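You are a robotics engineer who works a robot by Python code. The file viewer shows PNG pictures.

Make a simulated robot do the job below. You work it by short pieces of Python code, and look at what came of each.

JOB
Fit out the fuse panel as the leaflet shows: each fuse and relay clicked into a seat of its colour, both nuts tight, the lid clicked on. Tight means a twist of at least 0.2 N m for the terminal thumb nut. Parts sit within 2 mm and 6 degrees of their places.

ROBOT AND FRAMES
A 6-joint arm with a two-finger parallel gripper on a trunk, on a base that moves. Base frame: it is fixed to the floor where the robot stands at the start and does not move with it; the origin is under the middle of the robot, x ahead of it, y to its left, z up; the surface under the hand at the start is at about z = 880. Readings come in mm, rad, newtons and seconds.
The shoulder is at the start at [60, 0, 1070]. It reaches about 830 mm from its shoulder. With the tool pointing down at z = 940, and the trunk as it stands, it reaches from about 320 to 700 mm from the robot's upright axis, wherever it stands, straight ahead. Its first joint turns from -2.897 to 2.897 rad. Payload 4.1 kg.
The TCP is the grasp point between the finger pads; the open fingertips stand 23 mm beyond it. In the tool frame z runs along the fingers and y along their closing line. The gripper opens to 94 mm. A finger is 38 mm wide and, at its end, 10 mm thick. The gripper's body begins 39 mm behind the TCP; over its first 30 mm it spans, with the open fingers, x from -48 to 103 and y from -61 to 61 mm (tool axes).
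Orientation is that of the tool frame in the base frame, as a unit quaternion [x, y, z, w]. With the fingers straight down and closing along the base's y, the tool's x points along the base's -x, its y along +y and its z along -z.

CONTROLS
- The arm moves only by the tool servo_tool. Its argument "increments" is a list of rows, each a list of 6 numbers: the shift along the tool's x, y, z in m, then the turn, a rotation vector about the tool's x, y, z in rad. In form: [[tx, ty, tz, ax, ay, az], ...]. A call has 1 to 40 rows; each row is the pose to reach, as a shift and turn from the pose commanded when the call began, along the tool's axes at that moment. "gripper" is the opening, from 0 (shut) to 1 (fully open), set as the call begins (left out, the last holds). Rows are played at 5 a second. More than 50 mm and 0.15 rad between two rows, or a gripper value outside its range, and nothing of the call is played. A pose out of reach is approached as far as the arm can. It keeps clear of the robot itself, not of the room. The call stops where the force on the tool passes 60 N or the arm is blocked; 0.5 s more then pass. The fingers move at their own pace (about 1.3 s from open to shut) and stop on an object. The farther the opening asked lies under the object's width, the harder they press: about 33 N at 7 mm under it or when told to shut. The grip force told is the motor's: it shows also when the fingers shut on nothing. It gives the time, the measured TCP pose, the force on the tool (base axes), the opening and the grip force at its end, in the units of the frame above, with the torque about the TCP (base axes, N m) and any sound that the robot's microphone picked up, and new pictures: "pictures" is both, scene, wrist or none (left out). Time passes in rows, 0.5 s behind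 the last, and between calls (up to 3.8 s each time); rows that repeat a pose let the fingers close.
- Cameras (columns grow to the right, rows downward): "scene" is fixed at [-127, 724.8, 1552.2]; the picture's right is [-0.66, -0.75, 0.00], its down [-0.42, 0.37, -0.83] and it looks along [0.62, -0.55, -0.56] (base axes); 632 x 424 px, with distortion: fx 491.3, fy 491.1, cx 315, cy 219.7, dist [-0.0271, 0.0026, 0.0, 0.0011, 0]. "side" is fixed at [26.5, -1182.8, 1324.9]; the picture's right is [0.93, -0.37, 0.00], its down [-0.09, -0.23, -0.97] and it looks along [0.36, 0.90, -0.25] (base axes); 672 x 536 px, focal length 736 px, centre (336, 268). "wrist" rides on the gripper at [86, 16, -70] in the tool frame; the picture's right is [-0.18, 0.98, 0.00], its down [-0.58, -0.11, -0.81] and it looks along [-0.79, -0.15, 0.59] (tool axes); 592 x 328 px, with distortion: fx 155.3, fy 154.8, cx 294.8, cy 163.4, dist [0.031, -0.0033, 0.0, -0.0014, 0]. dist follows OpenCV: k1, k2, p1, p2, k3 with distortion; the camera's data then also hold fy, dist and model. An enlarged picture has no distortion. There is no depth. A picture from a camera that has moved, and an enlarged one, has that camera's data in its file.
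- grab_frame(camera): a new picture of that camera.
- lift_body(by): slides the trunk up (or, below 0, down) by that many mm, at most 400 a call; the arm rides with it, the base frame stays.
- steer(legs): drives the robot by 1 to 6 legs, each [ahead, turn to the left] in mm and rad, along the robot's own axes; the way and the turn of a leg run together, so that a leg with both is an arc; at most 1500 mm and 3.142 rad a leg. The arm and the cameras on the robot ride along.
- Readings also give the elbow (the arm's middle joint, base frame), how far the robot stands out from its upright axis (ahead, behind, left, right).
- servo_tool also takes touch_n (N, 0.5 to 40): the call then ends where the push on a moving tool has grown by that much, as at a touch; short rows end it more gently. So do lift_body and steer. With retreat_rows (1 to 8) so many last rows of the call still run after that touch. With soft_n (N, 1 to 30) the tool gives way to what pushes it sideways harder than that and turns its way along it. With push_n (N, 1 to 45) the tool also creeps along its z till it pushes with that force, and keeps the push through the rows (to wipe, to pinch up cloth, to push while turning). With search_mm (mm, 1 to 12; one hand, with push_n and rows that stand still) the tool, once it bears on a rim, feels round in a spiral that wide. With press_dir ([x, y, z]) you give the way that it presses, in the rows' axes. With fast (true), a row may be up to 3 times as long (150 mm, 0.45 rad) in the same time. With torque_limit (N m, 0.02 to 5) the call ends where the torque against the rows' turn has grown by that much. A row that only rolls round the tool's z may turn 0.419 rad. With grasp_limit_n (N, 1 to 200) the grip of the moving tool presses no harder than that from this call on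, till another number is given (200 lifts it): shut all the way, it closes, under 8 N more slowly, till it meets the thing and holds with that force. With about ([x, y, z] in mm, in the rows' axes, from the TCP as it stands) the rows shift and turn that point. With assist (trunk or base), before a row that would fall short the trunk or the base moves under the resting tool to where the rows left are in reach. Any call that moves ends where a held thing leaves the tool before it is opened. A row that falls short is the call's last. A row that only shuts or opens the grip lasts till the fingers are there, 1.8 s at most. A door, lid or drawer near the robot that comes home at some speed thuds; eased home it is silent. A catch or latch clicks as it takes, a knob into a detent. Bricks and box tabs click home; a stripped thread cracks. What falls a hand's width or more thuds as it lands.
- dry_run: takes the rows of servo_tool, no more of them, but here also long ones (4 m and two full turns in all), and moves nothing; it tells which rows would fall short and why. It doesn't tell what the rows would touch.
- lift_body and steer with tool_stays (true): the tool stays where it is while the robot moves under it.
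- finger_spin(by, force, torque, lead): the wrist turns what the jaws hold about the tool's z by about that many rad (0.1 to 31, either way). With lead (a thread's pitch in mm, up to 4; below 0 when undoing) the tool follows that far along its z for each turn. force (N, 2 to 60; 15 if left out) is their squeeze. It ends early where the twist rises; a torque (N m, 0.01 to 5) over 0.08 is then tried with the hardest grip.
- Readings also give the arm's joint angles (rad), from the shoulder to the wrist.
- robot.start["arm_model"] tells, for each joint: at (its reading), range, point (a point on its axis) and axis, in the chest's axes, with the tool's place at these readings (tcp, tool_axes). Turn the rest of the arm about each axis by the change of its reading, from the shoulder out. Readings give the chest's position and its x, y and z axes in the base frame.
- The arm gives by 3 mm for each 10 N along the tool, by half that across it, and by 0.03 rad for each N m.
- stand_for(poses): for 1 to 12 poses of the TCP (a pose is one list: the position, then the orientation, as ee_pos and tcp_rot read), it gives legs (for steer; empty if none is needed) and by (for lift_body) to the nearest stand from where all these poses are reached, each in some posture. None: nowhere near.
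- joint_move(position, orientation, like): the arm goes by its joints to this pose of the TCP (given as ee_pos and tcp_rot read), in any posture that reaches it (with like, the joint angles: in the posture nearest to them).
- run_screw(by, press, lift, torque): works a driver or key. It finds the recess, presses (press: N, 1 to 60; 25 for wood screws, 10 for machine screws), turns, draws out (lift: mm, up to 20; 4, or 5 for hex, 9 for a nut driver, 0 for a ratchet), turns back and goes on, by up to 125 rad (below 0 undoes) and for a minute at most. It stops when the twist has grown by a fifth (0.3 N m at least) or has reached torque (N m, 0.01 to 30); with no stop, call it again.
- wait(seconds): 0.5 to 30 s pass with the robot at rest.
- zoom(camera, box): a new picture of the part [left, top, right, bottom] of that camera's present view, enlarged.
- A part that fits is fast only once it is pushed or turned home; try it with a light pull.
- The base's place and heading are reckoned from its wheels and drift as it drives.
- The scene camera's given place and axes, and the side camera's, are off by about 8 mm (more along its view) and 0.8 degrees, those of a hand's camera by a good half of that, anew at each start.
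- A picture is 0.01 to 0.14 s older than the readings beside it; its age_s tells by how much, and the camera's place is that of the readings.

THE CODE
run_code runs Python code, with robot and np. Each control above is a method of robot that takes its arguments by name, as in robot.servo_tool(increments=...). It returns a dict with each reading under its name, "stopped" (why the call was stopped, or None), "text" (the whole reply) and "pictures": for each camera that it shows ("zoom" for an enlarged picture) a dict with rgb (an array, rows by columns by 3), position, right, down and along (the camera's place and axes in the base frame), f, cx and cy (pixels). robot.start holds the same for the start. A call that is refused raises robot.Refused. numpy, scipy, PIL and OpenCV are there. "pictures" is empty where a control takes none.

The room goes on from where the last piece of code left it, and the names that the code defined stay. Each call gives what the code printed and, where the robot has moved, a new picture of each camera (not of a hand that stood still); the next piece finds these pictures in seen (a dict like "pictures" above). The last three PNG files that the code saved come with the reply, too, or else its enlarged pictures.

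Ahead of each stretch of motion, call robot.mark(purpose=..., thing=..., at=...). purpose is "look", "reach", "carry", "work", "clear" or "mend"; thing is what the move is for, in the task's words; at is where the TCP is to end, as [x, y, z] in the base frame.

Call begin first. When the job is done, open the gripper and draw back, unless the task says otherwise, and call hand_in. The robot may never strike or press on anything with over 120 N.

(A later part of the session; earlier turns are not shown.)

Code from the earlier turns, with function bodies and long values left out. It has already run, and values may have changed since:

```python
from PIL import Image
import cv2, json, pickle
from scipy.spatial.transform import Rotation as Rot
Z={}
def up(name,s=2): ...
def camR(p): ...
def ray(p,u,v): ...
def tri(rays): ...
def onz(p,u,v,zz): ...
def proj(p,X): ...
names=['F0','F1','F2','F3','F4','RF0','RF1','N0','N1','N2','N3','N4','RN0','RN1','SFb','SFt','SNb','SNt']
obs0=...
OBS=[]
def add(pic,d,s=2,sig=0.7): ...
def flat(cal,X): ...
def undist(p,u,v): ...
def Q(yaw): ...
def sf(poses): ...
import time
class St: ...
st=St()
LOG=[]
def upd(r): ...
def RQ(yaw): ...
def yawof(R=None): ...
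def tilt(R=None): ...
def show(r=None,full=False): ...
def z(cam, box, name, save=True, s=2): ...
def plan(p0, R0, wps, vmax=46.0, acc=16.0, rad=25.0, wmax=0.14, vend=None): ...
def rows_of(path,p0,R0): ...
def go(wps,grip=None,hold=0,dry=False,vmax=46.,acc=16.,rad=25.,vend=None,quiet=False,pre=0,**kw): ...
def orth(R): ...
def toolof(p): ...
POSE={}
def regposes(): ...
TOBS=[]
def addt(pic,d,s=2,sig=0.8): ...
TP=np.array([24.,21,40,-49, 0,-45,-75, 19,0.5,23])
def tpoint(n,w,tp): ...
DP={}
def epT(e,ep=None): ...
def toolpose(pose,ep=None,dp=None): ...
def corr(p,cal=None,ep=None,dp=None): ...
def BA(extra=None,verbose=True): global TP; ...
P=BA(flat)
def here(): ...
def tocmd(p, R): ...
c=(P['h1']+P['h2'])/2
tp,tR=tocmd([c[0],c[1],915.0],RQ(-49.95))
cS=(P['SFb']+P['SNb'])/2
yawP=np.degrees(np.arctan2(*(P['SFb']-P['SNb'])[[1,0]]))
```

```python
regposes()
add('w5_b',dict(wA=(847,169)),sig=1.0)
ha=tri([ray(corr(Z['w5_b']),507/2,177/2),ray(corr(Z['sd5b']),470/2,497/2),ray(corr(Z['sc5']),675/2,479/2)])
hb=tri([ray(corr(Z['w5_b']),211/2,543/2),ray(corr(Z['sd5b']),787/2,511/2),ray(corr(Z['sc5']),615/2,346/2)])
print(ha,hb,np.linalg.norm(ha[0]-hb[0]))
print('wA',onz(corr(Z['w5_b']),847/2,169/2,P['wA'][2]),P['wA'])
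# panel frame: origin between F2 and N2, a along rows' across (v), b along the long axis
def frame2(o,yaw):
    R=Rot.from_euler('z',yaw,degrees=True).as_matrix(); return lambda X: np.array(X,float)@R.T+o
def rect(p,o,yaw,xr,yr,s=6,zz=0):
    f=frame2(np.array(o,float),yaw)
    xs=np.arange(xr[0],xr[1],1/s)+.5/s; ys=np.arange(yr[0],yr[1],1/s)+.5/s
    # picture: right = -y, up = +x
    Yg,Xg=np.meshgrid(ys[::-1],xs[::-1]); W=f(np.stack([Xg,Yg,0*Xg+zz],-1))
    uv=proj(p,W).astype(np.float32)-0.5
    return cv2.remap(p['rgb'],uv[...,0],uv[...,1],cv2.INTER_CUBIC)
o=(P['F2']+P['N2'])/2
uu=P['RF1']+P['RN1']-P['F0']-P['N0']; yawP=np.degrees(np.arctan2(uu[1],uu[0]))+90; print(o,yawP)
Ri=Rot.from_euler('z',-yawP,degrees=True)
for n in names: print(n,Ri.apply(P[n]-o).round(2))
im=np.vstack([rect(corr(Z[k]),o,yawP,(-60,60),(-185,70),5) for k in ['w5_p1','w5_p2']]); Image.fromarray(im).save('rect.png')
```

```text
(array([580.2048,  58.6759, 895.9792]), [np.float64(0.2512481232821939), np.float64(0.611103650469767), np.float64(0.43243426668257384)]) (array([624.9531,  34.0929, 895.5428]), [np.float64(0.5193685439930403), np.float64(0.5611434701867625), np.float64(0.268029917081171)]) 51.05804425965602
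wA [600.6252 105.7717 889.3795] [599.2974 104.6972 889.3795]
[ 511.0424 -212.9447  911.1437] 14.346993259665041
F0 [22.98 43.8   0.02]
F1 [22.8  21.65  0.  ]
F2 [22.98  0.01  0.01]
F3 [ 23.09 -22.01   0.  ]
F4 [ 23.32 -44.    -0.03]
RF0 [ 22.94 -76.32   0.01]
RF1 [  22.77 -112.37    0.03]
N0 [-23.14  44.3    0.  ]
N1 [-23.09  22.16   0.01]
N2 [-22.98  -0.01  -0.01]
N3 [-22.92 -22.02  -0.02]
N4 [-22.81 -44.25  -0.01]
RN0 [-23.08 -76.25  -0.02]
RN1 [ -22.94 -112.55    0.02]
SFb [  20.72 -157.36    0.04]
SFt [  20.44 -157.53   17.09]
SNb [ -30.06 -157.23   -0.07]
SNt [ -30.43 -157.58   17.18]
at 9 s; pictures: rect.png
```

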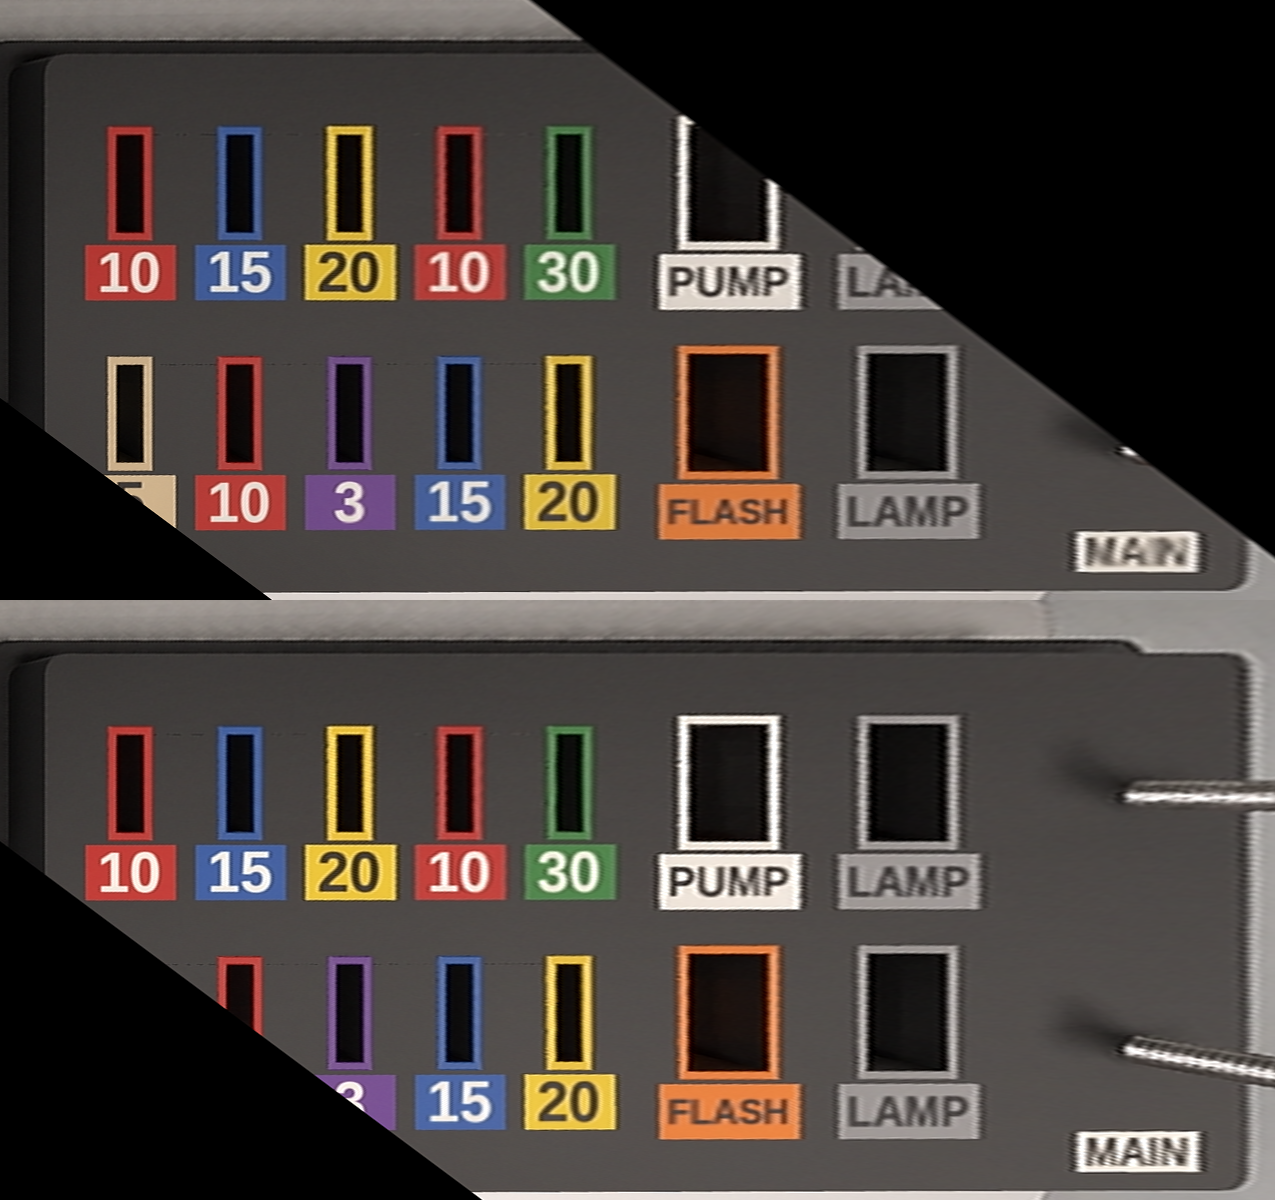

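```python
c=(ha[0]+hb[0])/2; d=hb[0]-ha[0]; yw=np.degrees(np.arctan2(d[1],d[0])); n=np.array([-np.sin(np.radians(yw)),np.cos(np.radians(yw)),0])
c[2]=0
st.cp,st.cR=here()
A=c+8.5*n
robot.mark(purpose='mend',thing='main strip fuse',at=[float(v) for v in A+[0,0,922]])
r=go([(A+[0,0,975],RQ(yw)),(A+[0,0,922],RQ(yw))],grip=46,rad=25,vend=8,vmax=36)
print(here()[0],A,yawof(here()[1]),tilt(here()[1]))
a=z('wrist',[205,62,385,170],'w6')
a=z('scene',[270,180,375,250],'sc6')
```

```text
t 11.1 p [608.7, 53.5, 920.3] yaw -28.96 tilt [-0.14 -0.08] F [0.1, -0.3, -0.3] T [0.02, -0.01, -0.03] w 46.0 gf 0.1 stop None {"joints allow a turn about the tool's z of": [2.269, -3.491]}
   meas-cmd [ 2.03 -0.33 -1.7 ] [-0.08  0.14 -0.18]
[608.0157  53.7396 920.7891] [606.6716  53.8342   0.    ] -28.866087791940174 [-0.187  -0.2149]
at 11 s; pictures: scene, wrist, side, w6.png, sc6.png
```

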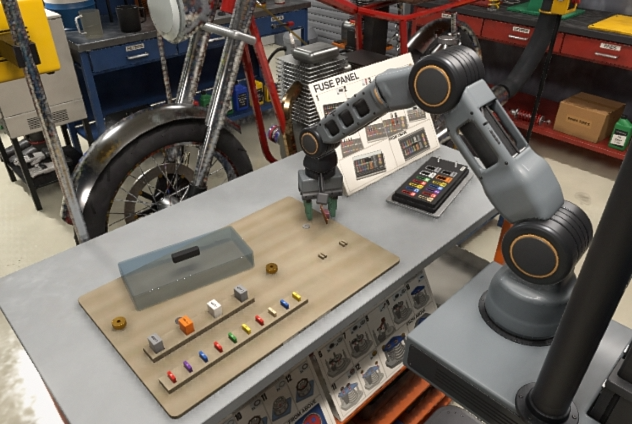

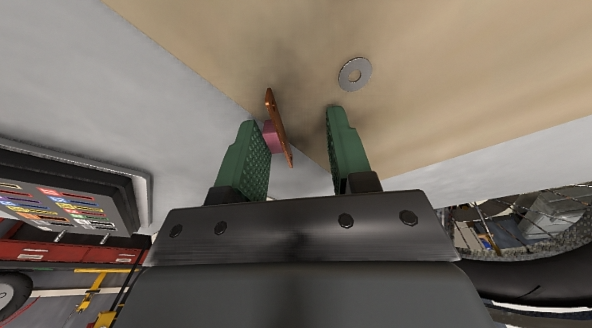

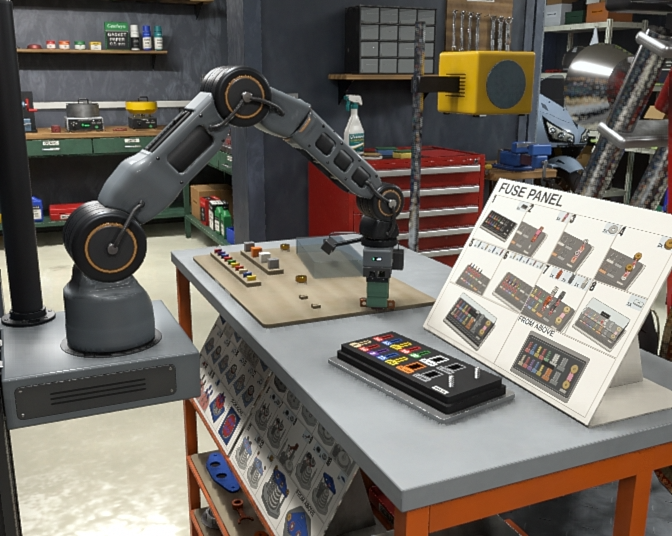

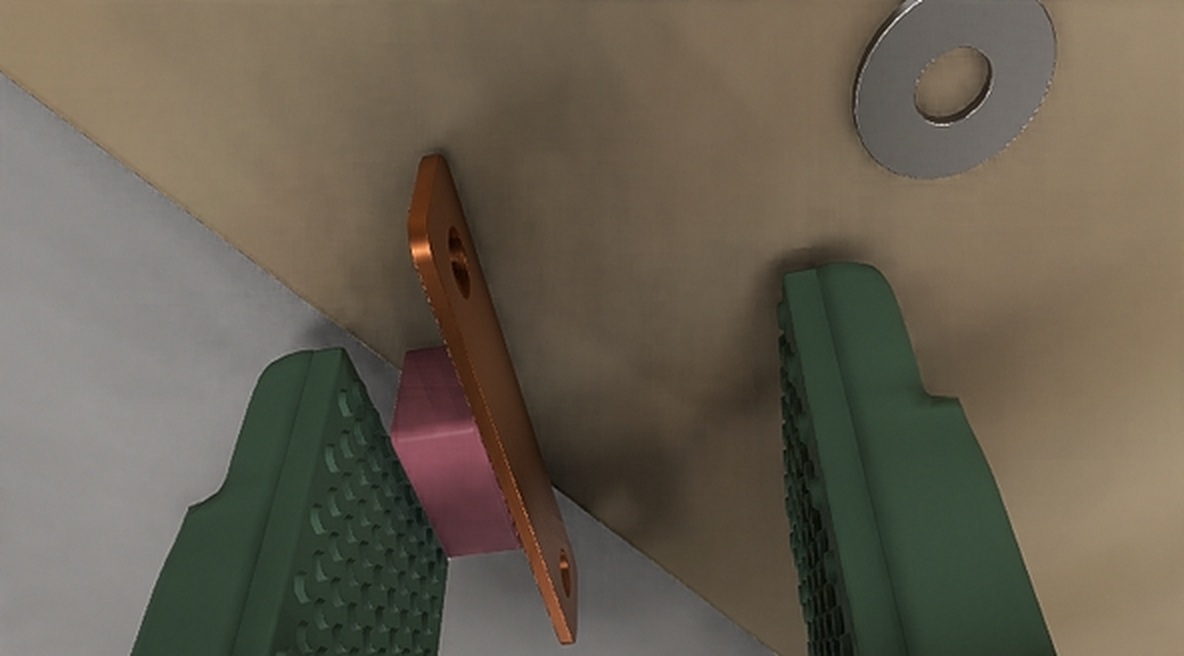

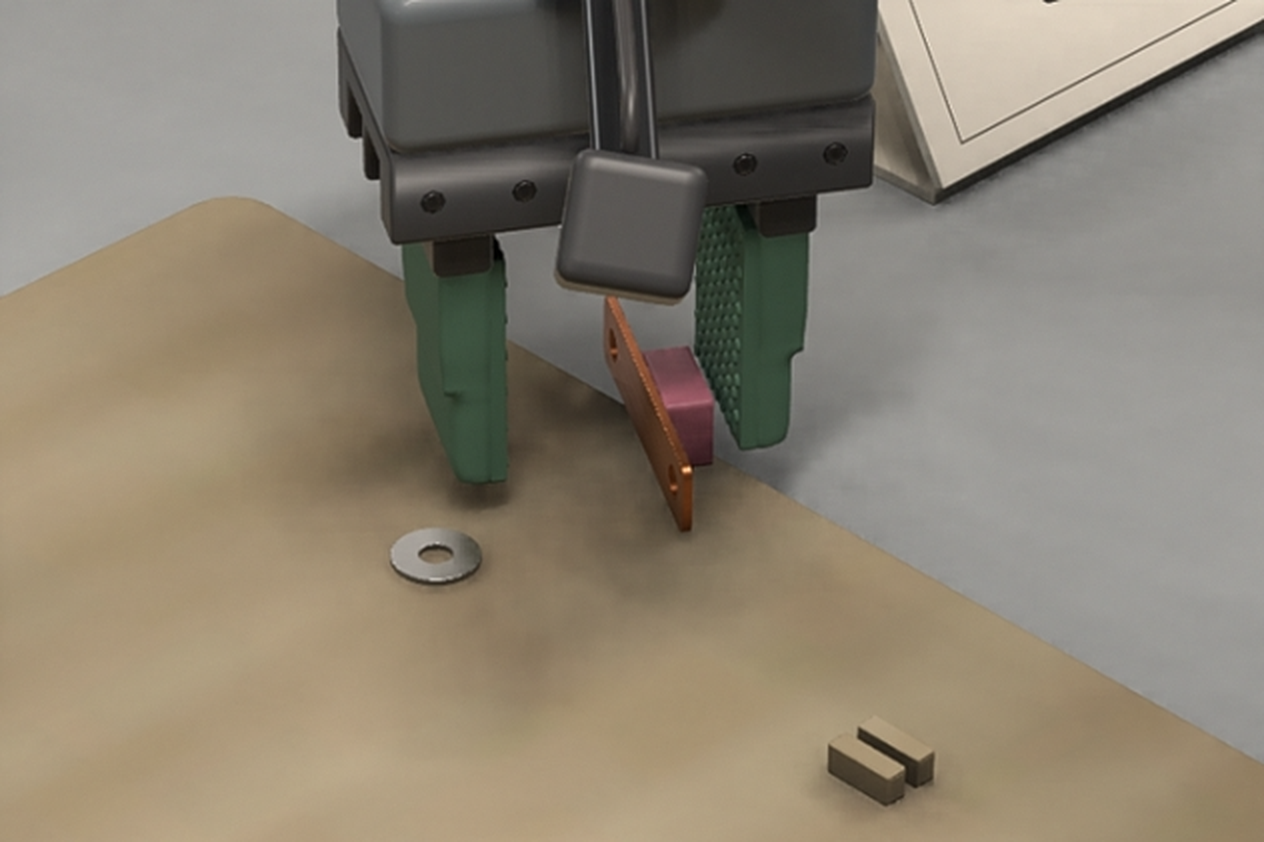

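```python
add('w6',dict(wA=(953,86))); addt('w6',dict(FL=(345,348),FR=(784,272)),sig=1.2); addt('sc6',dict(s3=(432,202),s2=(524,190),s1=(745,163),s0=(835,153),FL=(742,447),FR=(505,480)))
r=go([(st.cp+4*n+[0,0,3.2],st.cR),(st.cp+15*n+[0,0,10],st.cR)],vmax=3.5,acc=3,rad=2)
a=z('wrist',[205,62,385,170],'w7')
a=z('scene',[270,180,375,250],'sc7')
```

```text
t 12.7 p [614.5, 68.9, 931.1] yaw -28.96 tilt [-0.03 -0.11] F [-0.4, -0.1, 0.6] T [0.01, -0.01, 0.01] w 46.0 gf 0.1 stop None {"joints allow a turn about the tool's z of": [2.269, -3.491]}
   meas-cmd [ 0.61  1.92 -0.9 ] [-0.11  0.03 -0.18]
at 13 s; pictures: scene, wrist, side, w7.png, sc7.png
```

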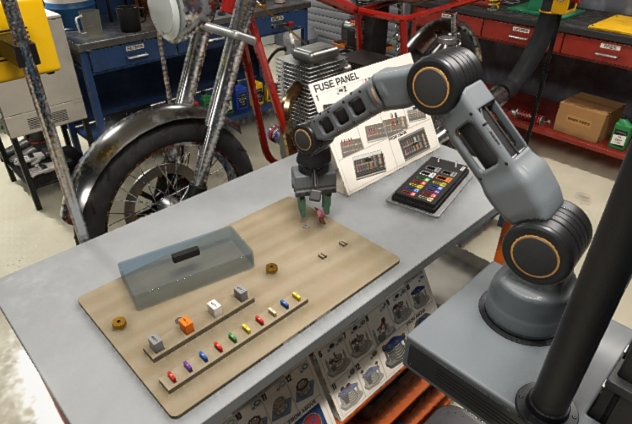

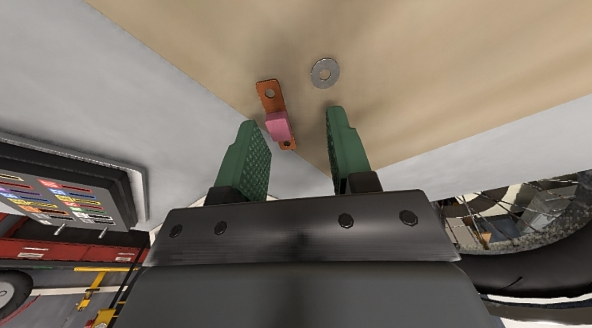

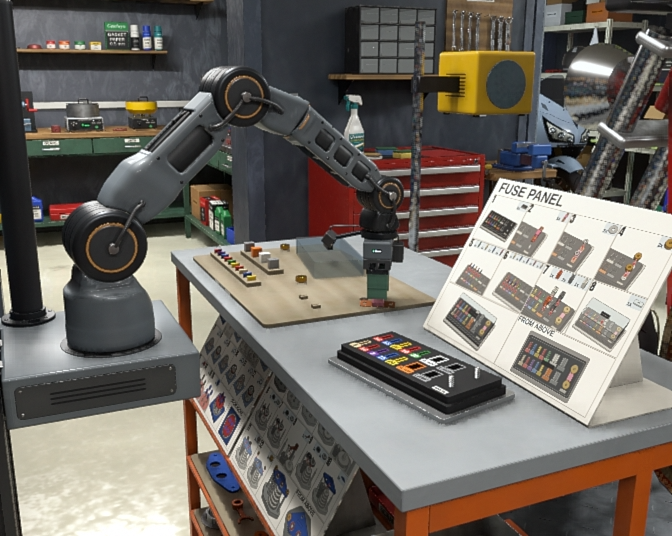

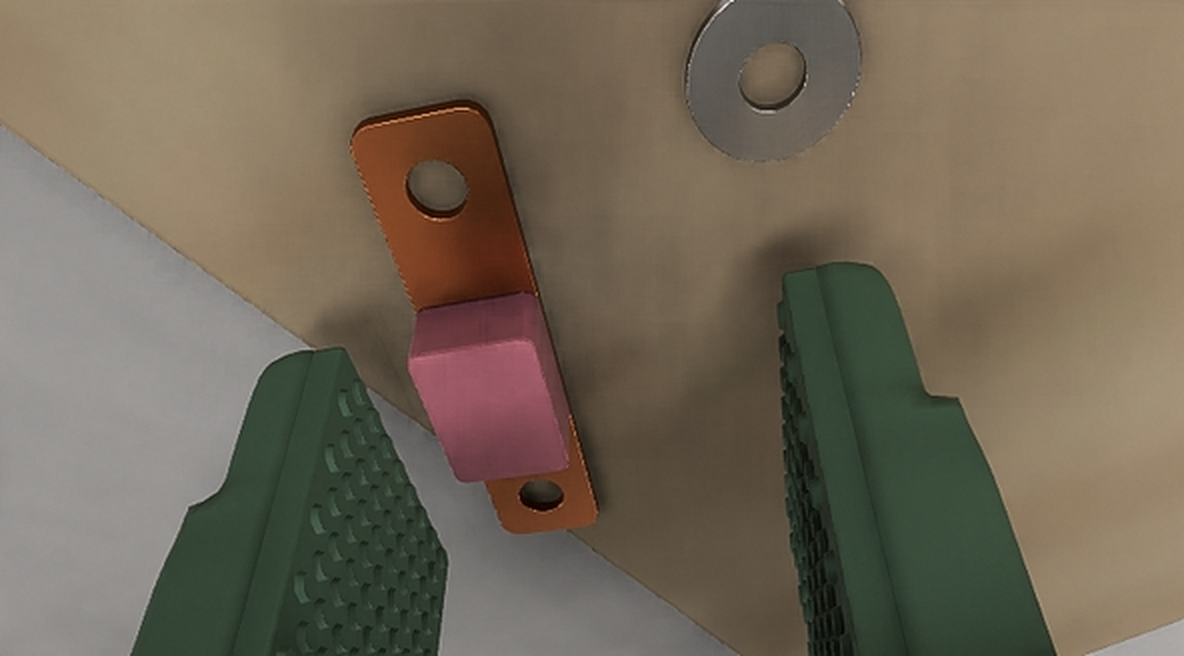

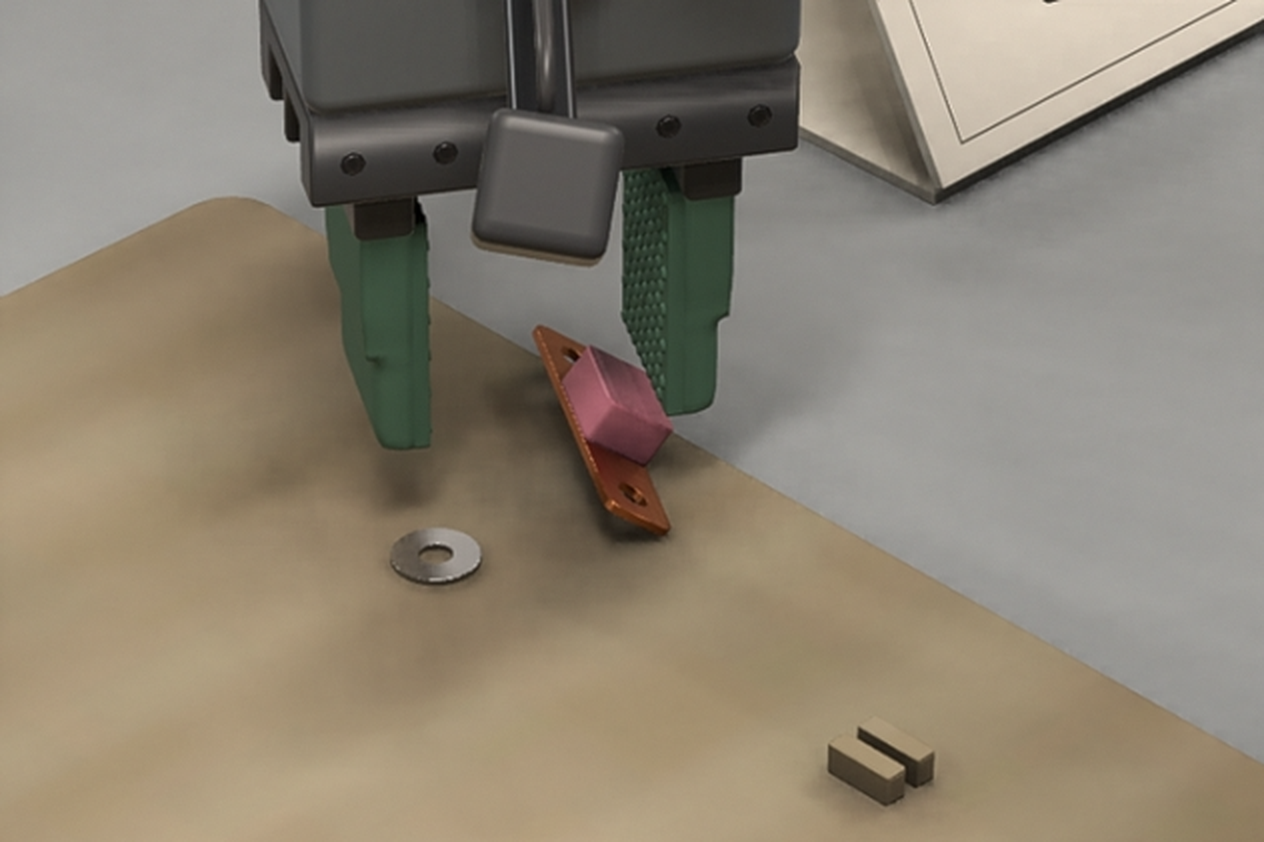

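```python
r=robot.grab_frame(camera='wrist'); print(r['text']); p=r['pictures']['wrist']; print(toolof(p)[0],p['position'],Z['w7']['position'],p['age_s'],Z['w7']['age_s'],Z['sc7']['age_s'])
a=z('wrist',[205,52,385,160],'w8')
a=z('scene',[270,180,375,250],'sc8')
a=z('side',[325,245,437,334],'sd8')
```

```text
taken
[614.5877  68.2271 931.1825] [ 546.7  124.3 1001. ] [ 546.7  124.3 1001. ] 0.04 0.04 0.109
at 13 s; pictures: w8.png, sc8.png, sd8.png
```

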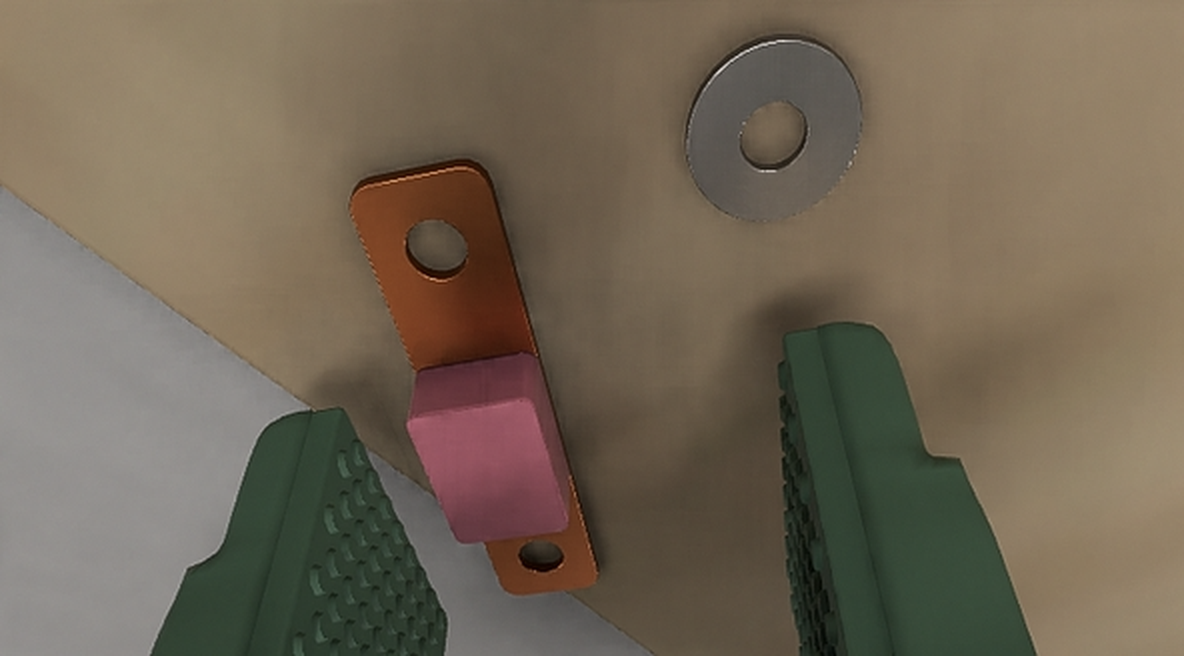

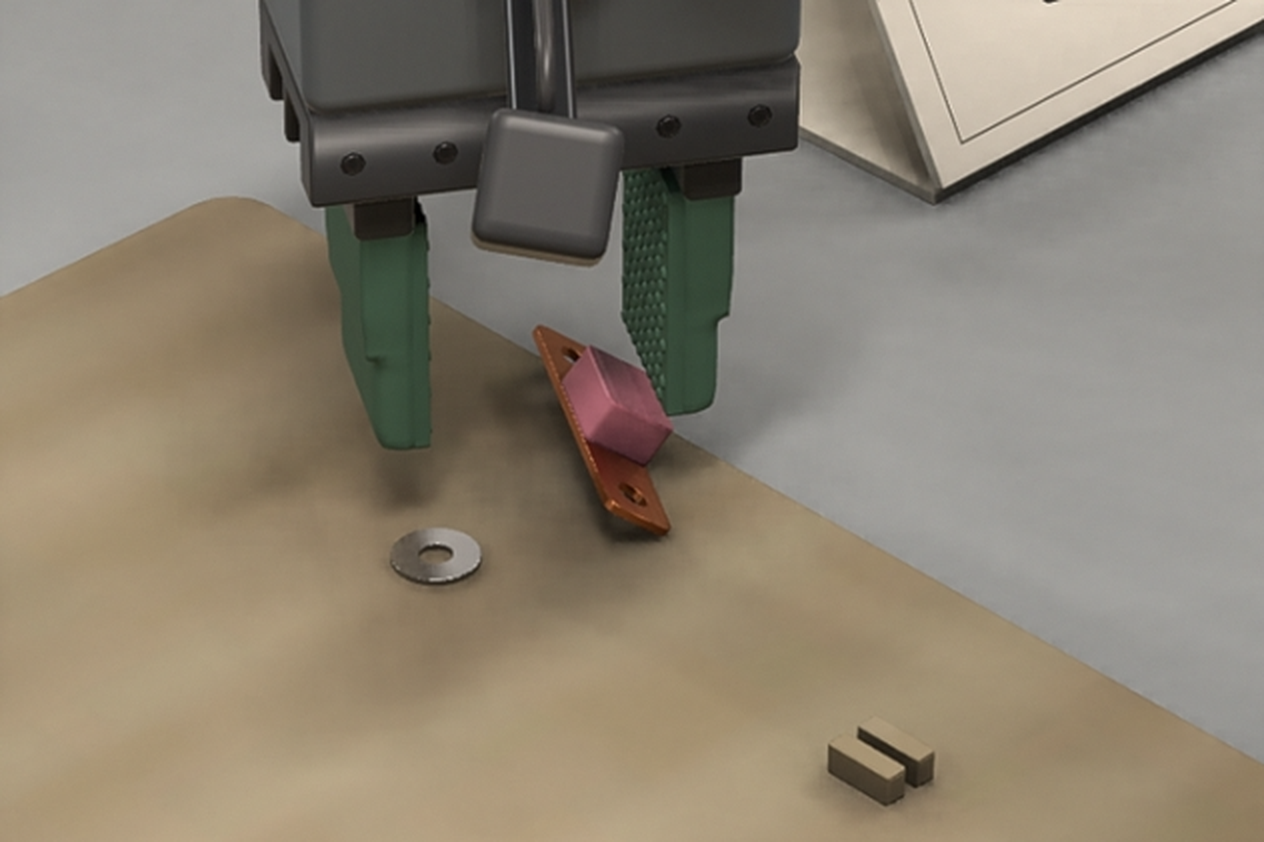

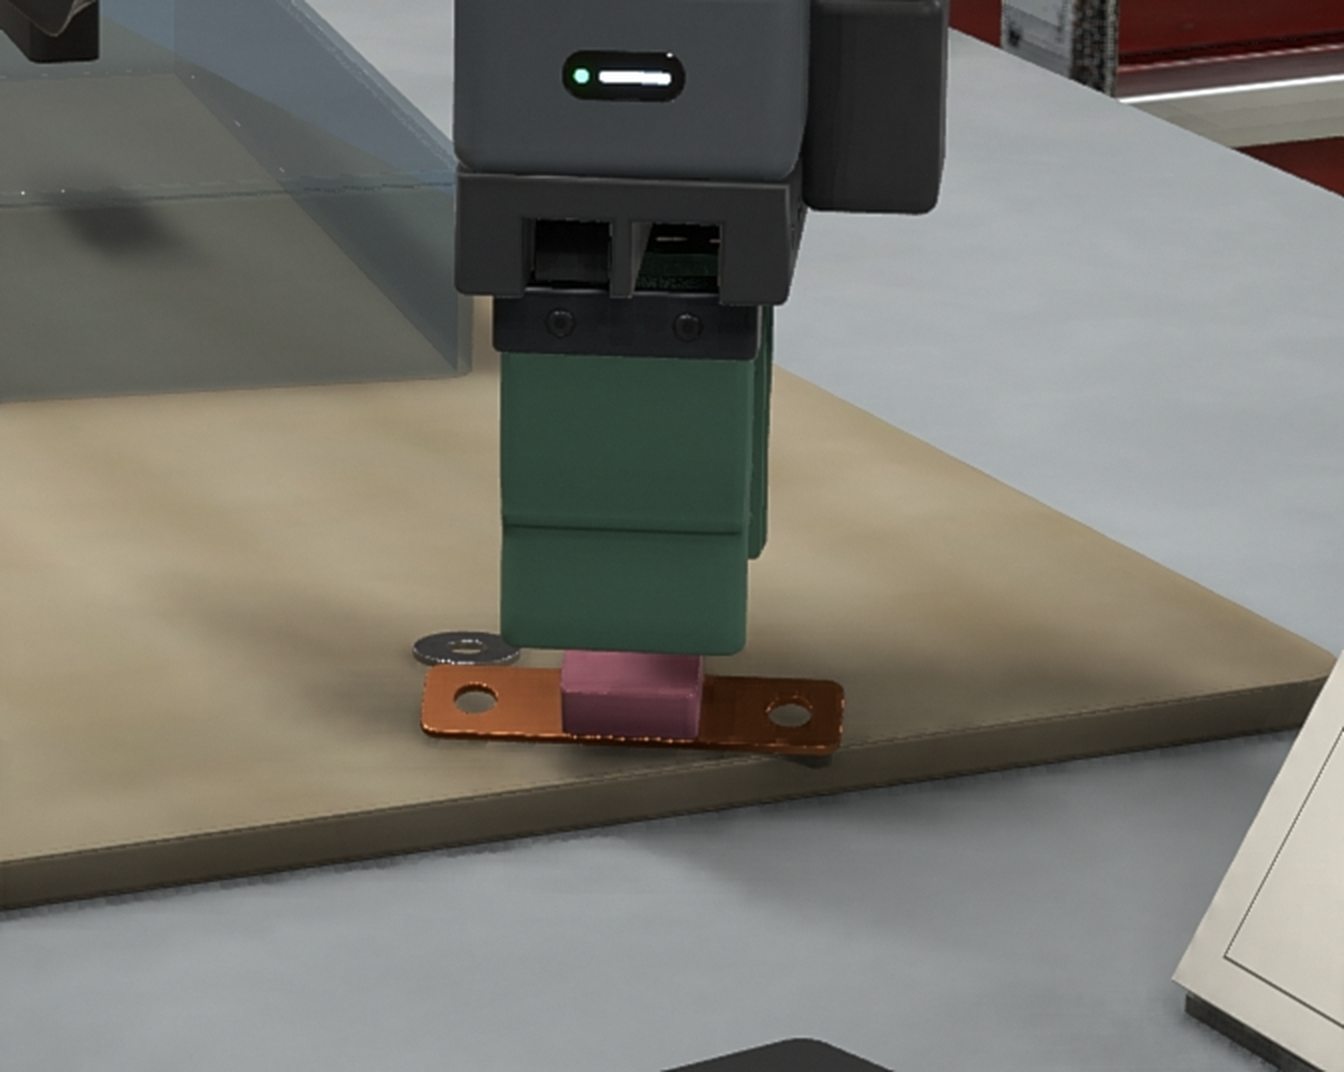

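```python
from scipy.ndimage import map_coordinates, gaussian_filter
from scipy.optimize import minimize
def samp(p,X,img=None):
    uv=proj(p,X)-0.5; im=p['rgb'].astype(float) if img is None else img
    return np.stack([map_coordinates(im[...,k],[uv[...,1],uv[...,0]],order=1,mode='nearest') for k in range(3)],-1)
def circfit(p,c0,radii,srch=1.5,d=0.18,fitr=False,R=np.eye(3),th=None):
    # circles (radius list) in the plane through c0; returns centre, radii, score
    th=np.linspace(0,2*np.pi,72,endpoint=False) if th is None else th
    e=np.stack([np.cos(th),np.sin(th),0*th],-1)@R.T; img=gaussian_filter(p['rgb'].astype(float),(0.6,0.6,0)); c0=np.array(c0,float)
    def sc(x):
        c=c0+R@[x[0],x[1],0]; s=0
        for i,r in enumerate(radii):
            r=r+(x[2+i] if len(x)>2 else 0)
            g=np.linalg.norm(samp(p,c+e*(r+d),img)-samp(p,c+e*(r-d),img),axis=-1); s+=np.sqrt(g+1).mean()
        return -s/len(radii)
    g=np.arange(-srch,srch+.01,0.25); best=min(((sc([a,b]),a,b) for a in g for b in g))
    x0=[best[1],best[2]]+([0]*len(radii) if fitr else [])
    o=minimize(sc,x0,method='Nelder-Mead',options=dict(xatol=.005,fatol=1e-4,initial_simplex=np.vstack([x0,np.array(x0)+0.15*np.eye(len(x0))])))
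    return c0+R@[o.x[0],o.x[1],0],[r+(o.x[2+i] if fitr else 0) for i,r in enumerate(radii)],-o.fun
def circ(c,r,R=np.eye(3),n=60):
    th=np.linspace(0,2*np.pi,n+1); return np.array(c)+r*np.stack([np.cos(th),np.sin(th),0*th],-1)@R.T
def overlay(p,curves,name,s=2,col=(0,255,255)):
    im=cv2.resize(p['rgb'],None,fx=s,fy=s,interpolation=cv2.INTER_CUBIC)
    for C in curves: cv2.polylines(im,[np.round((proj(p,np.array(C))*s-0.5)*16).astype(np.int32)],False,col,1,cv2.LINE_AA,4)
    Image.fromarray(im).save(name+'.png')
SEAT={**{'F%d'%i:(23,44-22*i) for i in range(5)},**{'N%d'%i:(-23,44-22*i) for i in range(5)},'RF0':(23,-76),'RF1':(23,-112),'RN0':(-23,-76),'RN1':(-23,-112)}
PAN={'o':o.copy(),'yaw':yawP}
def pan(x,y,zz=0): return frame2(PAN['o'],PAN['yaw'])([x,y,zz])
def seat_obs(p,which=None,sr=3.0,thr=0.75):
    out={}; s=8
    for nme,(x,y) in SEAT.items():
        if which is not None and nme not in which: continue
        ox,oy,ix,iy=(13.2,10,11.6,8.25) if nme[0]=='R' else (11.3,4.5,9.8,2.85)
        cs=proj(p,np.array([pan(x+a*(ox+1),y+b*(oy+1.5)) for a in(-1,1) for b in(-1,1)]))
        dep=(pan(x,y)-p['position'])@p['along']
        H,W=p['rgb'].shape[:2]
        if dep<10 or cs.min()<1 or cs[:,0].max()>W-1 or cs[:,1].max()>H-1: continue
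        hx=round((ox+0.6)*s)/s; hy=round((oy+1.5)*s)/s
        im=rect(p,pan(x,y),PAN['yaw'],(-hx-sr,hx+sr),(-hy-sr,hy+sr),s).astype(np.float32).max(-1)
        xs=np.abs(np.arange(-hx,hx-1e-6,1/s)+.5/s)[:,None]; ys=np.abs(np.arange(-hy,hy-1e-6,1/s)+.5/s)[None]
        box=lambda a,b: np.clip((a-xs)*s+.5,0,1)*np.clip((b-ys)*s+.5,0,1)
        T=(0.3+0.7*box(ox,oy)-0.95*box(ix,iy)).astype(np.float32); T=cv2.GaussianBlur(T,(0,0),1.5)
        m=cv2.matchTemplate(im,T,cv2.TM_CCOEFF_NORMED); i,j=np.unravel_index(m.argmax(),m.shape)
        if m.max()<thr or i in(0,m.shape[0]-1) or j in(0,m.shape[1]-1): continue
        di=.5*(m[i-1,j]-m[i+1,j])/(m[i-1,j]-2*m[i,j]+m[i+1,j]); dj=.5*(m[i,j-1]-m[i,j+1])/(m[i,j-1]-2*m[i,j]+m[i,j+1])
        dx=sr-(i+di)/s; dy=sr-(j+dj)/s
        out[nme]=(proj(p,pan(x+dx,y+dy)),dx,dy,float(m.max()))
    return out
OBS[:]=[o_ for o_ in OBS if o_[1] not in SEAT]
for k in ['sc_panel','sd_panel','w0_panel2','w1_panel','w5_p1','w5_p2','sd5','sd5b']:
    so=seat_obs(corr(Z[k])); print(k,{n_:(round(v[1],2),round(v[2],2),round(v[3],2)) for n_,v in so.items()})
    for n_,v in so.items(): OBS.append((k,n_,v[0][0],v[0][1],0.4))
for k in ['w2_b','w5_b','w6','w8','sc8','w1_b1']:
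    q=corr(Z[k]); cc,rr,s_=circfit(q,P['wA'],[3.2,9.0],srch=2,fitr=True); print(k,cc.round(2),np.round(rr,2),round(s_,2))
    if k=='w8': cw=cc; rw=rr
q=corr(Z['w8']); hs=[circfit(q,onz(q,u/2,v/2,889.75),[3.4],fitr=True,srch=.5) for u,v in [(437,250),(541,557)]]; print(hs,np.linalg.norm(hs[0][0]-hs[1][0]))
overlay(q,[circ(cw,r_) for r_ in rw]+[circ(h[0],h[1][0]) for h in hs],'ov')
```

```text
sc_panel {'F0': (np.float64(-0.11), np.float64(0.14), 0.93), 'F1': (np.float64(-0.09), np.float64(0.14), 0.93), 'F2': (np.float64(-0.03), np.float64(0.17), 0.93), 'F3': (np.float64(-0.0), np.float64(0.16), 0.92), 'F4': (np.float64(0.06), np.float64(0.15), 0.94), 'N0': (np.float64(-0.08), np.float64(0.09), 0.94), 'N1': (np.float64(-0.03), np.float64(0.09), 0.93), 'N2': (np.float64(0.01), np.float64(0.07), 0.94), 'N3': (np.float64(0.05), np.float64(0.07), 0.93), 'N4': (np.float64(0.1), np.float64(0.1), 0.93), 'RF0': (np.float64(0.11), np.float64(0.19), 0.96), 'RF1': (np.float64(0.2), np.float64(0.17), 0.97), 'RN0': (np.float64(0.15), np.float64(0.11), 0.96), 'RN1': (np.float64(0.23), np.float64(0.1), 0.97)}
sd_panel {'F0': (np.float64(-0.96), np.float64(-0.21), 0.86), 'F1': (np.float64(-0.95), np.float64(-0.18), 0.87), 'F2': (np.float64(-0.9), np.float64(-0.19), 0.87), 'F3': (np.float64(-0.88), np.float64(-0.15), 0.87), 'F4': (np.float64(-0.83), np.float64(-0.13), 0.91), 'N0': (np.float64(-0.89), np.float64(-0.17), 0.88), 'N1': (np.float64(-0.86), np.float64(-0.15), 0.87), 'N2': (np.float64(-0.86), np.float64(-0.14), 0.89), 'N3': (np.float64(-0.85), np.float64(-0.13), 0.89), 'N4': (np.float64(-0.78), np.float64(-0.13), 0.89), 'RF0': (np.float64(-0.81), np.float64(-0.15), 0.94), 'RF1': (np.float64(-0.77), np.float64(-0.1), 0.95), 'RN0': (np.float64(-0.78), np.float64(-0.12), 0.93), 'RN1':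 (np.float64(-0.73), np.float64(-0.09), 0.96)}
w0_panel2 {'F0': (np.float64(0.25), np.float64(0.08), 0.96), 'F1': (np.float64(0.33), np.float64(0.05), 0.96), 'F2': (np.float64(0.39), np.float64(0.02), 0.96), 'F3': (np.float64(0.42), np.float64(-0.02), 0.95), 'F4': (np.float64(0.49), np.float64(-0.05), 0.97), 'N0': (np.float64(0.23), np.float64(-0.03), 0.96), 'N1': (np.float64(0.28), np.float64(-0.06), 0.96), 'N2': (np.float64(0.34), np.float64(-0.09), 0.96), 'N3': (np.float64(0.4), np.float64(-0.11), 0.96), 'N4': (np.float64(0.45), np.float64(-0.15), 0.96), 'RF0': (np.float64(0.58), np.float64(-0.08), 0.96), 'RF1': (np.float64(0.67), np.float64(-0.14), 0.97), 'RN0': (np.float64(0.52), np.float64(-0.19), 0.97), 'RN1': (np.float64(0.62), np.float64(-0.26), 0.97)}
w1_panel {'F0': (np.float64(0.31), np.float64(0.03), 0.95), 'F1': (np.float64(0.35), np.float64(0.02), 0.96), 'F2': (np.float64(0.41), np.float64(0.01), 0.95), 'F3': (np.float64(0.45), np.float64(-0.01), 0.95), 'F4': (np.float64(0.51), np.float64(-0.03), 0.96), 'N0': (np.float64(0.33), np.float64(-0.07), 0.96), 'N1': (np.float64(0.36), np.float64(-0.08), 0.96), 'N2': (np.float64(0.4), np.float64(-0.1), 0.96), 'N3': (np.float64(0.46), np.float64(-0.12), 0.96), 'N4': (np.float64(0.51), np.float64(-0.13), 0.96), 'RF0': (np.float64(0.59), np.float64(-0.05), 0.96), 'RF1': (np.float64(0.68), np.float64(-0.09), 0.97), 'RN0': (np.float64(0.58), np.float64(-0.16), 0.97), 'RN1': (np.float64(0.66), np.float64(-0.2), 0.97)}
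w5_p1 {'F0': (np.float64(0.25), np.float64(0.01), 0.98), 'F1': (np.float64(0.28), np.float64(0.04), 0.97), 'F2': (np.float64(0.31), np.float64(0.09), 0.96), 'F3': (np.float64(0.33), np.float64(0.12), 0.96), 'F4': (np.float64(0.35), np.float64(0.18), 0.95), 'N1': (np.float64(0.29), np.float64(0.04), 0.97), 'N2': (np.float64(0.33), np.float64(0.09), 0.95), 'N3': (np.float64(0.36), np.float64(0.15), 0.95), 'N4': (np.float64(0.4), np.float64(0.24), 0.96), 'RN0': (np.float64(0.46), np.float64(0.38), 0.97), 'RN1': (np.float64(0.52), np.float64(0.54), 0.96)}
w5_p2 {'F0': (np.float64(0.27), np.float64(-0.04), 0.98), 'F1': (np.float64(0.29), np.float64(-0.02), 0.97), 'F2': (np.float64(0.33), np.float64(0.02), 0.97), 'F3': (np.float64(0.35), np.float64(0.04), 0.96), 'F4': (np.float64(0.38), np.float64(0.08), 0.96), 'N2': (np.float64(0.33), np.float64(0.03), 0.95), 'N3': (np.float64(0.37), np.float64(0.08), 0.96), 'N4': (np.float64(0.41), np.float64(0.17), 0.96), 'RF0': (np.float64(0.41), np.float64(0.23), 0.96), 'RF1': (np.float64(0.45), np.float64(0.35), 0.96), 'RN0': (np.float64(0.47), np.float64(0.3), 0.97), 'RN1': (np.float64(0.53), np.float64(0.44), 0.96)}
sd5 {'F3': (np.float64(-0.86), np.float64(-0.12), 0.92), 'F4': (np.float64(-0.84), np.float64(-0.09), 0.95), 'RF0': (np.float64(-0.83), np.float64(-0.11), 0.96), 'RF1': (np.float64(-0.78), np.float64(-0.07), 0.97), 'RN0': (np.float64(-0.79), np.float64(-0.08), 0.96), 'RN1': (np.float64(-0.74), np.float64(-0.06), 0.98)}
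sd5b {'F0': (np.float64(-0.92), np.float64(-0.15), 0.91), 'F1': (np.float64(-0.91), np.float64(-0.14), 0.92), 'F2': (np.float64(-0.89), np.float64(-0.15), 0.92), 'N0': (np.float64(-0.89), np.float64(-0.14), 0.93), 'N1': (np.float64(-0.85), np.float64(-0.12), 0.92)}
w2_b [599.32 104.57 889.38] [3.39 8.91] 10.58
w5_b [600.65 105.63 889.38] [3.39 9.02] 7.81
w6 [600.33 104.25 889.38] [3.51 8.88] 5.96
w8 [600.41 104.63 889.38] [3.4  8.98] 6.44
sc8 [599.57 104.65 889.38] [3.42 8.95] 5.19
w1_b1 [599.3  104.65 889.38] [2.94 9.35] 3.47
[(array([586.4961,  68.9006, 889.75  ]), [np.float64(3.499093188672192)], np.float64(6.755921972535343)), (array([631.296 ,  44.5314, 889.75  ]), [np.float64(3.48723953261412)], np.float64(5.9460385998897545))] 50.99890191745389
at 13 s; pictures: ov.png
```

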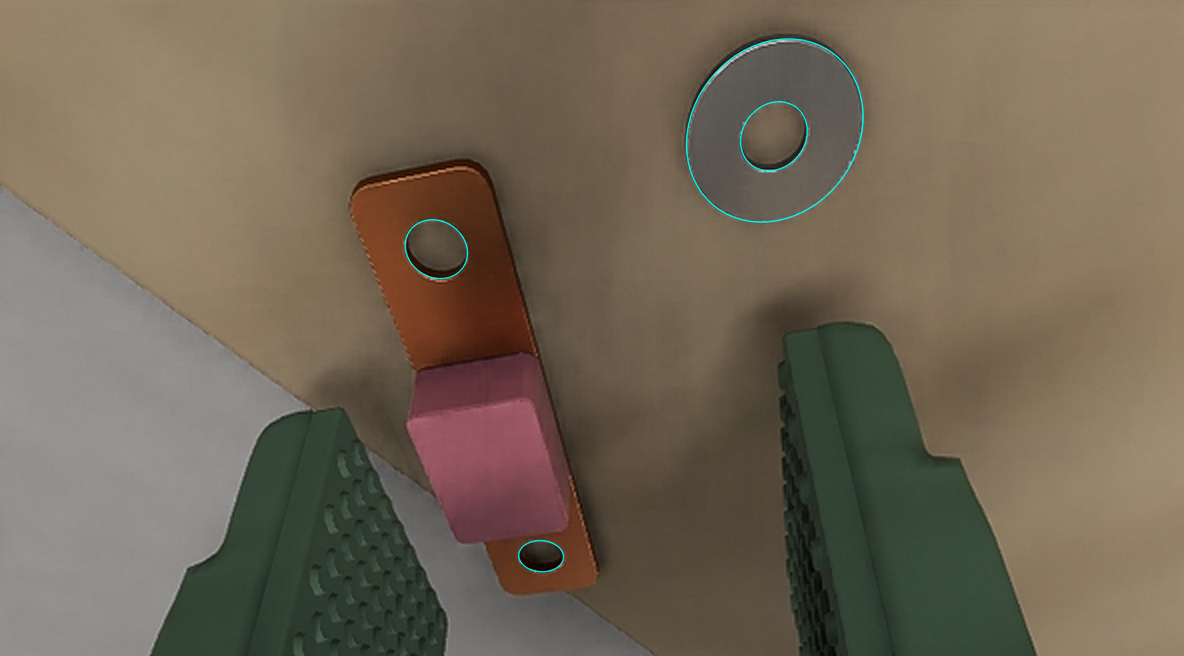

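```python
for k in ['sd_panel','sc_panel','w0_panel2']:
    man=dict(zip(names,obs0[k])); print(k,np.mean([np.array([o_[2],o_[3]])*2-man[o_[1]] for o_ in OBS if o_[0]==k and o_[1] in SEAT],axis=0))
def setobs(k,n_,X,sig=0.4):
    OBS[:]=[o_ for o_ in OBS if not(o_[0]==k and o_[1]==n_)]
    uv=proj(corr(Z[k]),X); OBS.append((k,n_,uv[0],uv[1],sig))
for k in ['w2_b','w5_b','w6','w8','sc8','w3_b','w0_b1']:
    q=corr(Z[k]); cc,rr,s_=circfit(q,P['wA'],[3.4,9.0],srch=2); print(k,cc.round(2),round(s_,2)); setobs(k,'wA',cc)
def cons(cal,X):
    A=np.array([X[n_] for n_ in SEAT]); B=np.array([[*SEAT[n_],0] for n_ in SEAT],float)
    A0=A-A.mean(0); B0=B-B.mean(0); an=np.arctan2((B0[:,0]*A0[:,1]-B0[:,1]*A0[:,0]).sum(),(B0[:,:2]*A0[:,:2]).sum())
    r1=(A0-Rot.from_euler('z',an).apply(B0)).ravel()/0.05
    zf=np.array([X['f%d'%i][2] for i in range(10)])
    return np.concatenate([r1,(zf-zf.mean())/0.15,[(X['nutA'][2]-X['nutB'][2])/0.2,(X['wA'][2]-X['wB'][2])/.2,(X['h1'][2]-X['h2'][2])/.2]])
def setpan():
    A=np.array([P[n_] for n_ in SEAT]); B=np.array([[*SEAT[n_],0] for n_ in SEAT],float)
    A0=A-A.mean(0); B0=B-B.mean(0); an=np.arctan2((B0[:,0]*A0[:,1]-B0[:,1]*A0[:,0]).sum(),(B0[:,:2]*A0[:,:2]).sum())
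    PAN['yaw']=np.degrees(an); PAN['o']=A.mean(0)-Rot.from_euler('z',an).apply(B.mean(0)); print(PAN)
addt('sd8',dict(led=(581,76)))
t0=time.time(); P=BA(cons); setpan(); print(time.time()-t0)
Ri=Rot.from_euler('z',-PAN['yaw'],degrees=True)
for n_ in ['SFb','SFt','SNb','SNt']: print(n_,Ri.apply(P[n_]-PAN['o']).round(2))
for n_ in ['h1','wA','wB','nutA','f0','f9']: print(n_,P[n_].round(2))
```

```text
sd_panel [-3.3056  1.1934]
sc_panel [-0.8538  0.0636]
w0_panel2 [1.1961 0.8551]
w2_b [599.33 104.56 889.38] 10.45
w5_b [600.64 105.62 889.38] 7.79
w6 [600.47 104.3  889.38] 6.03
w8 [600.42 104.63 889.38] 6.43
sc8 [599.59 104.65 889.38] 5.18
w3_b [600.52 103.29 889.38] 11.12
w0_b1 [599.94 105.17 889.38] 3.62
  out sc_grip FL [-4.2  1.4]
  out w0_b1 bl1 [0.2 2.1]
rms 0.43890728389123296 {'scene': array([ 0.9536, -0.4537,  4.2461, -0.004 ,  0.0026,  0.0011]), 'side': array([ 3.2163, -2.3125, -0.5943, -0.0049, -0.0051, -0.0051]), 'wrist': array([ 0.52  , -1.4463,  9.9923,  0.003 , -0.0044,  0.0034])} 
TP [ 26.75  21.61  39.38 -48.21   6.94 -48.48 -75.24  18.91   0.81  22.88] EP {0: array([ 0.1683, -0.722 , -0.0006]), 1: array([0., 0., 0.])}
{1: [0.0, -0.0, -0.1, 0.3, 0.7, 0.0], 2: [0.0, 0.0, 0.4, 0.3, -0.3, -0.6], 3: [1.1, -0.3, 0.1, -0.2, -0.2, 0.2], 4: [-0.3, 0.1, -0.2, 0.3, -0.0, -0.2], 6: [0.1, -0.0, -0.2, -1.9, 0.3, 0.8], 7: [-0.1, 0.3, -0.1, -0.0, -0.1, -0.0], 8: [-0.1, -0.0, 0.2, -0.1, -0.1, -0.1]}
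sd wrist [0.1704 0.6767 0.6994 0.001  0.0011 0.0009]
{'o': array([ 511.0895, -212.8908,  912.2736]), 'yaw': np.float64(14.365897357074374)}
11.901468276977539
SFb [  20.66 -157.8     0.21]
SFt [  20.33 -157.98   17.25]
SNb [ -30.17 -157.62    0.05]
SNt [ -30.57 -157.98   17.29]
h1 [658.57 200.76 891.1 ]
wA [600.15 104.72 890.75]
wB [523.26 478.77 890.77]
nutA [522.92 265.74 903.18]
f0 [407.46 555.16 908.81]
f9 [418.69 285.68 908.78]
at 13 s; pictures: none, as the robot has not moved
```

```python
def regpose(p,k):
    pt,Rt=toolof(p); L=LOG[k-1]; R2=Rot.from_quat(L['tcp_rot']); R1=Rot.from_matrix(Rt)
    POSE[k]=((pt+np.array(L['ee_pos']))/2,(Rot.from_rotvec((R2*R1.inv()).as_rotvec()*0.4)*R1).as_matrix(),p.get('epoch',st.epoch))
def regposes():
    for k,p in Z.items():
        if p['cam']=='wrist' and p['pose'] not in POSE: regpose(p,p['pose'])
def here():
    k=len(LOG)
    if k not in POSE: regpose(robot.grab_frame(camera='wrist')['pictures']['wrist'],k)
    p,R=toolpose(k); return p,Rot.from_matrix(R)
POSE.clear(); regposes(); DP.clear()
TOBS[:]=[o_ for o_ in TOBS if not(o_[0]=='sc_grip' and o_[1]=='FL')]
P=BA(cons); setpan()
for n_ in ['h1','wA','wB','nutA','f0','f9']: print(n_,P[n_].round(2))
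q=corr(Z['w8']); hs=[circfit(q,onz(q,u/2,v/2,P['h1'][2]),[3.5],srch=.5)[0] for u,v in [(437,250),(541,557)]]; print(hs,np.linalg.norm(hs[0]-hs[1]))
c=(hs[0]+hs[1])/2; d=hs[1]-hs[0]; yw=np.degrees(np.arctan2(d[1],d[0]))
zb=P['wA'][2]-1.6
robot.mark(purpose='mend',thing='main strip fuse',at=[float(c[0]),float(c[1]),914.])
tp,tR=tocmd([c[0],c[1],zb+1.2+TP[9]],RQ(yw)); print(c,yw,zb)
r=go([(tp+[0,0,13],tR),(tp,tR)],grip=34,acc=5,vmax=8,rad=4,hold=1)
print(here()[0],yawof(here()[1]),tilt(here()[1]))
a=z('wrist',[205,62,385,170],'w9')
a=z('side',[325,245,437,334],'sd9')
```

```text
out w0_b1 bl1 [0.3 2.1]
rms 0.36197039580995777 {'scene': array([ 1.6462, -0.6387,  3.7916, -0.0042,  0.0021,  0.0008]), 'side': array([ 3.6908, -2.3512, -0.8464, -0.0049, -0.0056, -0.0052]), 'wrist': array([ 0.4461, -1.4296,  9.459 ,  0.0031, -0.0044,  0.0033])} 
TP [ 27.17  21.61  39.38 -48.54   7.35 -48.54 -75.55  19.08   0.89  22.91] EP {0: array([ 0.3044, -0.8348, -0.    ]), 1: array([0., 0., 0.])}
{1: [0.0, -0.0, -0.0, 0.1, 0.4, 0.0], 2: [0.0, 0.1, 0.0, 0.5, -0.1, -0.4], 3: [0.5, -0.2, 0.1, -0.0, -0.2, 0.1], 4: [-0.1, 0.2, -0.3, 0.3, -0.1, -0.1], 6: [0.0, 0.1, 0.1, -1.7, 0.1, 0.3], 7: [-0.3, 0.2, -0.1, -0.1, 0.0, 0.1], 8: [-0.1, -0.6, 0.1, -0.1, -0.1, -0.0]}
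sd wrist [0.1544 0.6665 0.6785 0.0009 0.001  0.0008]
{'o': array([ 510.9797, -212.949 ,  912.3982]), 'yaw': np.float64(14.3969847719312)}
h1 [658.29 200.81 891.26]
wA [599.89 104.77 890.91]
wB [522.82 478.8  890.92]
nutA [522.59 265.77 903.35]
f0 [406.96 555.15 908.98]
f9 [418.33 285.62 908.94]
[array([585.8569,  69.0934, 891.2557]), array([630.5972,  44.6081, 891.2557])] 51.00220623201064
[608.2271  56.8508 891.2557] -28.690871135299574 889.3114580223212
t 14.1 p [607.9, 56.2, 913.1] yaw -28.96 tilt [-0.03 -0.11] F [0.0, 0.9, 0.7] T [-0.01, -0.01, 0.01] w 33.9 gf 0.1 stop None {"joints allow a turn about the tool's z of": [2.269, -3.491]}
   meas-cmd [ 0.26  0.36 -1.06] [-0.28  0.04 -0.36]
[607.7882  56.879  912.6538] -28.924780792627498 [ 0.0208 -0.1938]
at 14 s; pictures: scene, wrist, side, w9.png, sd9.png
```

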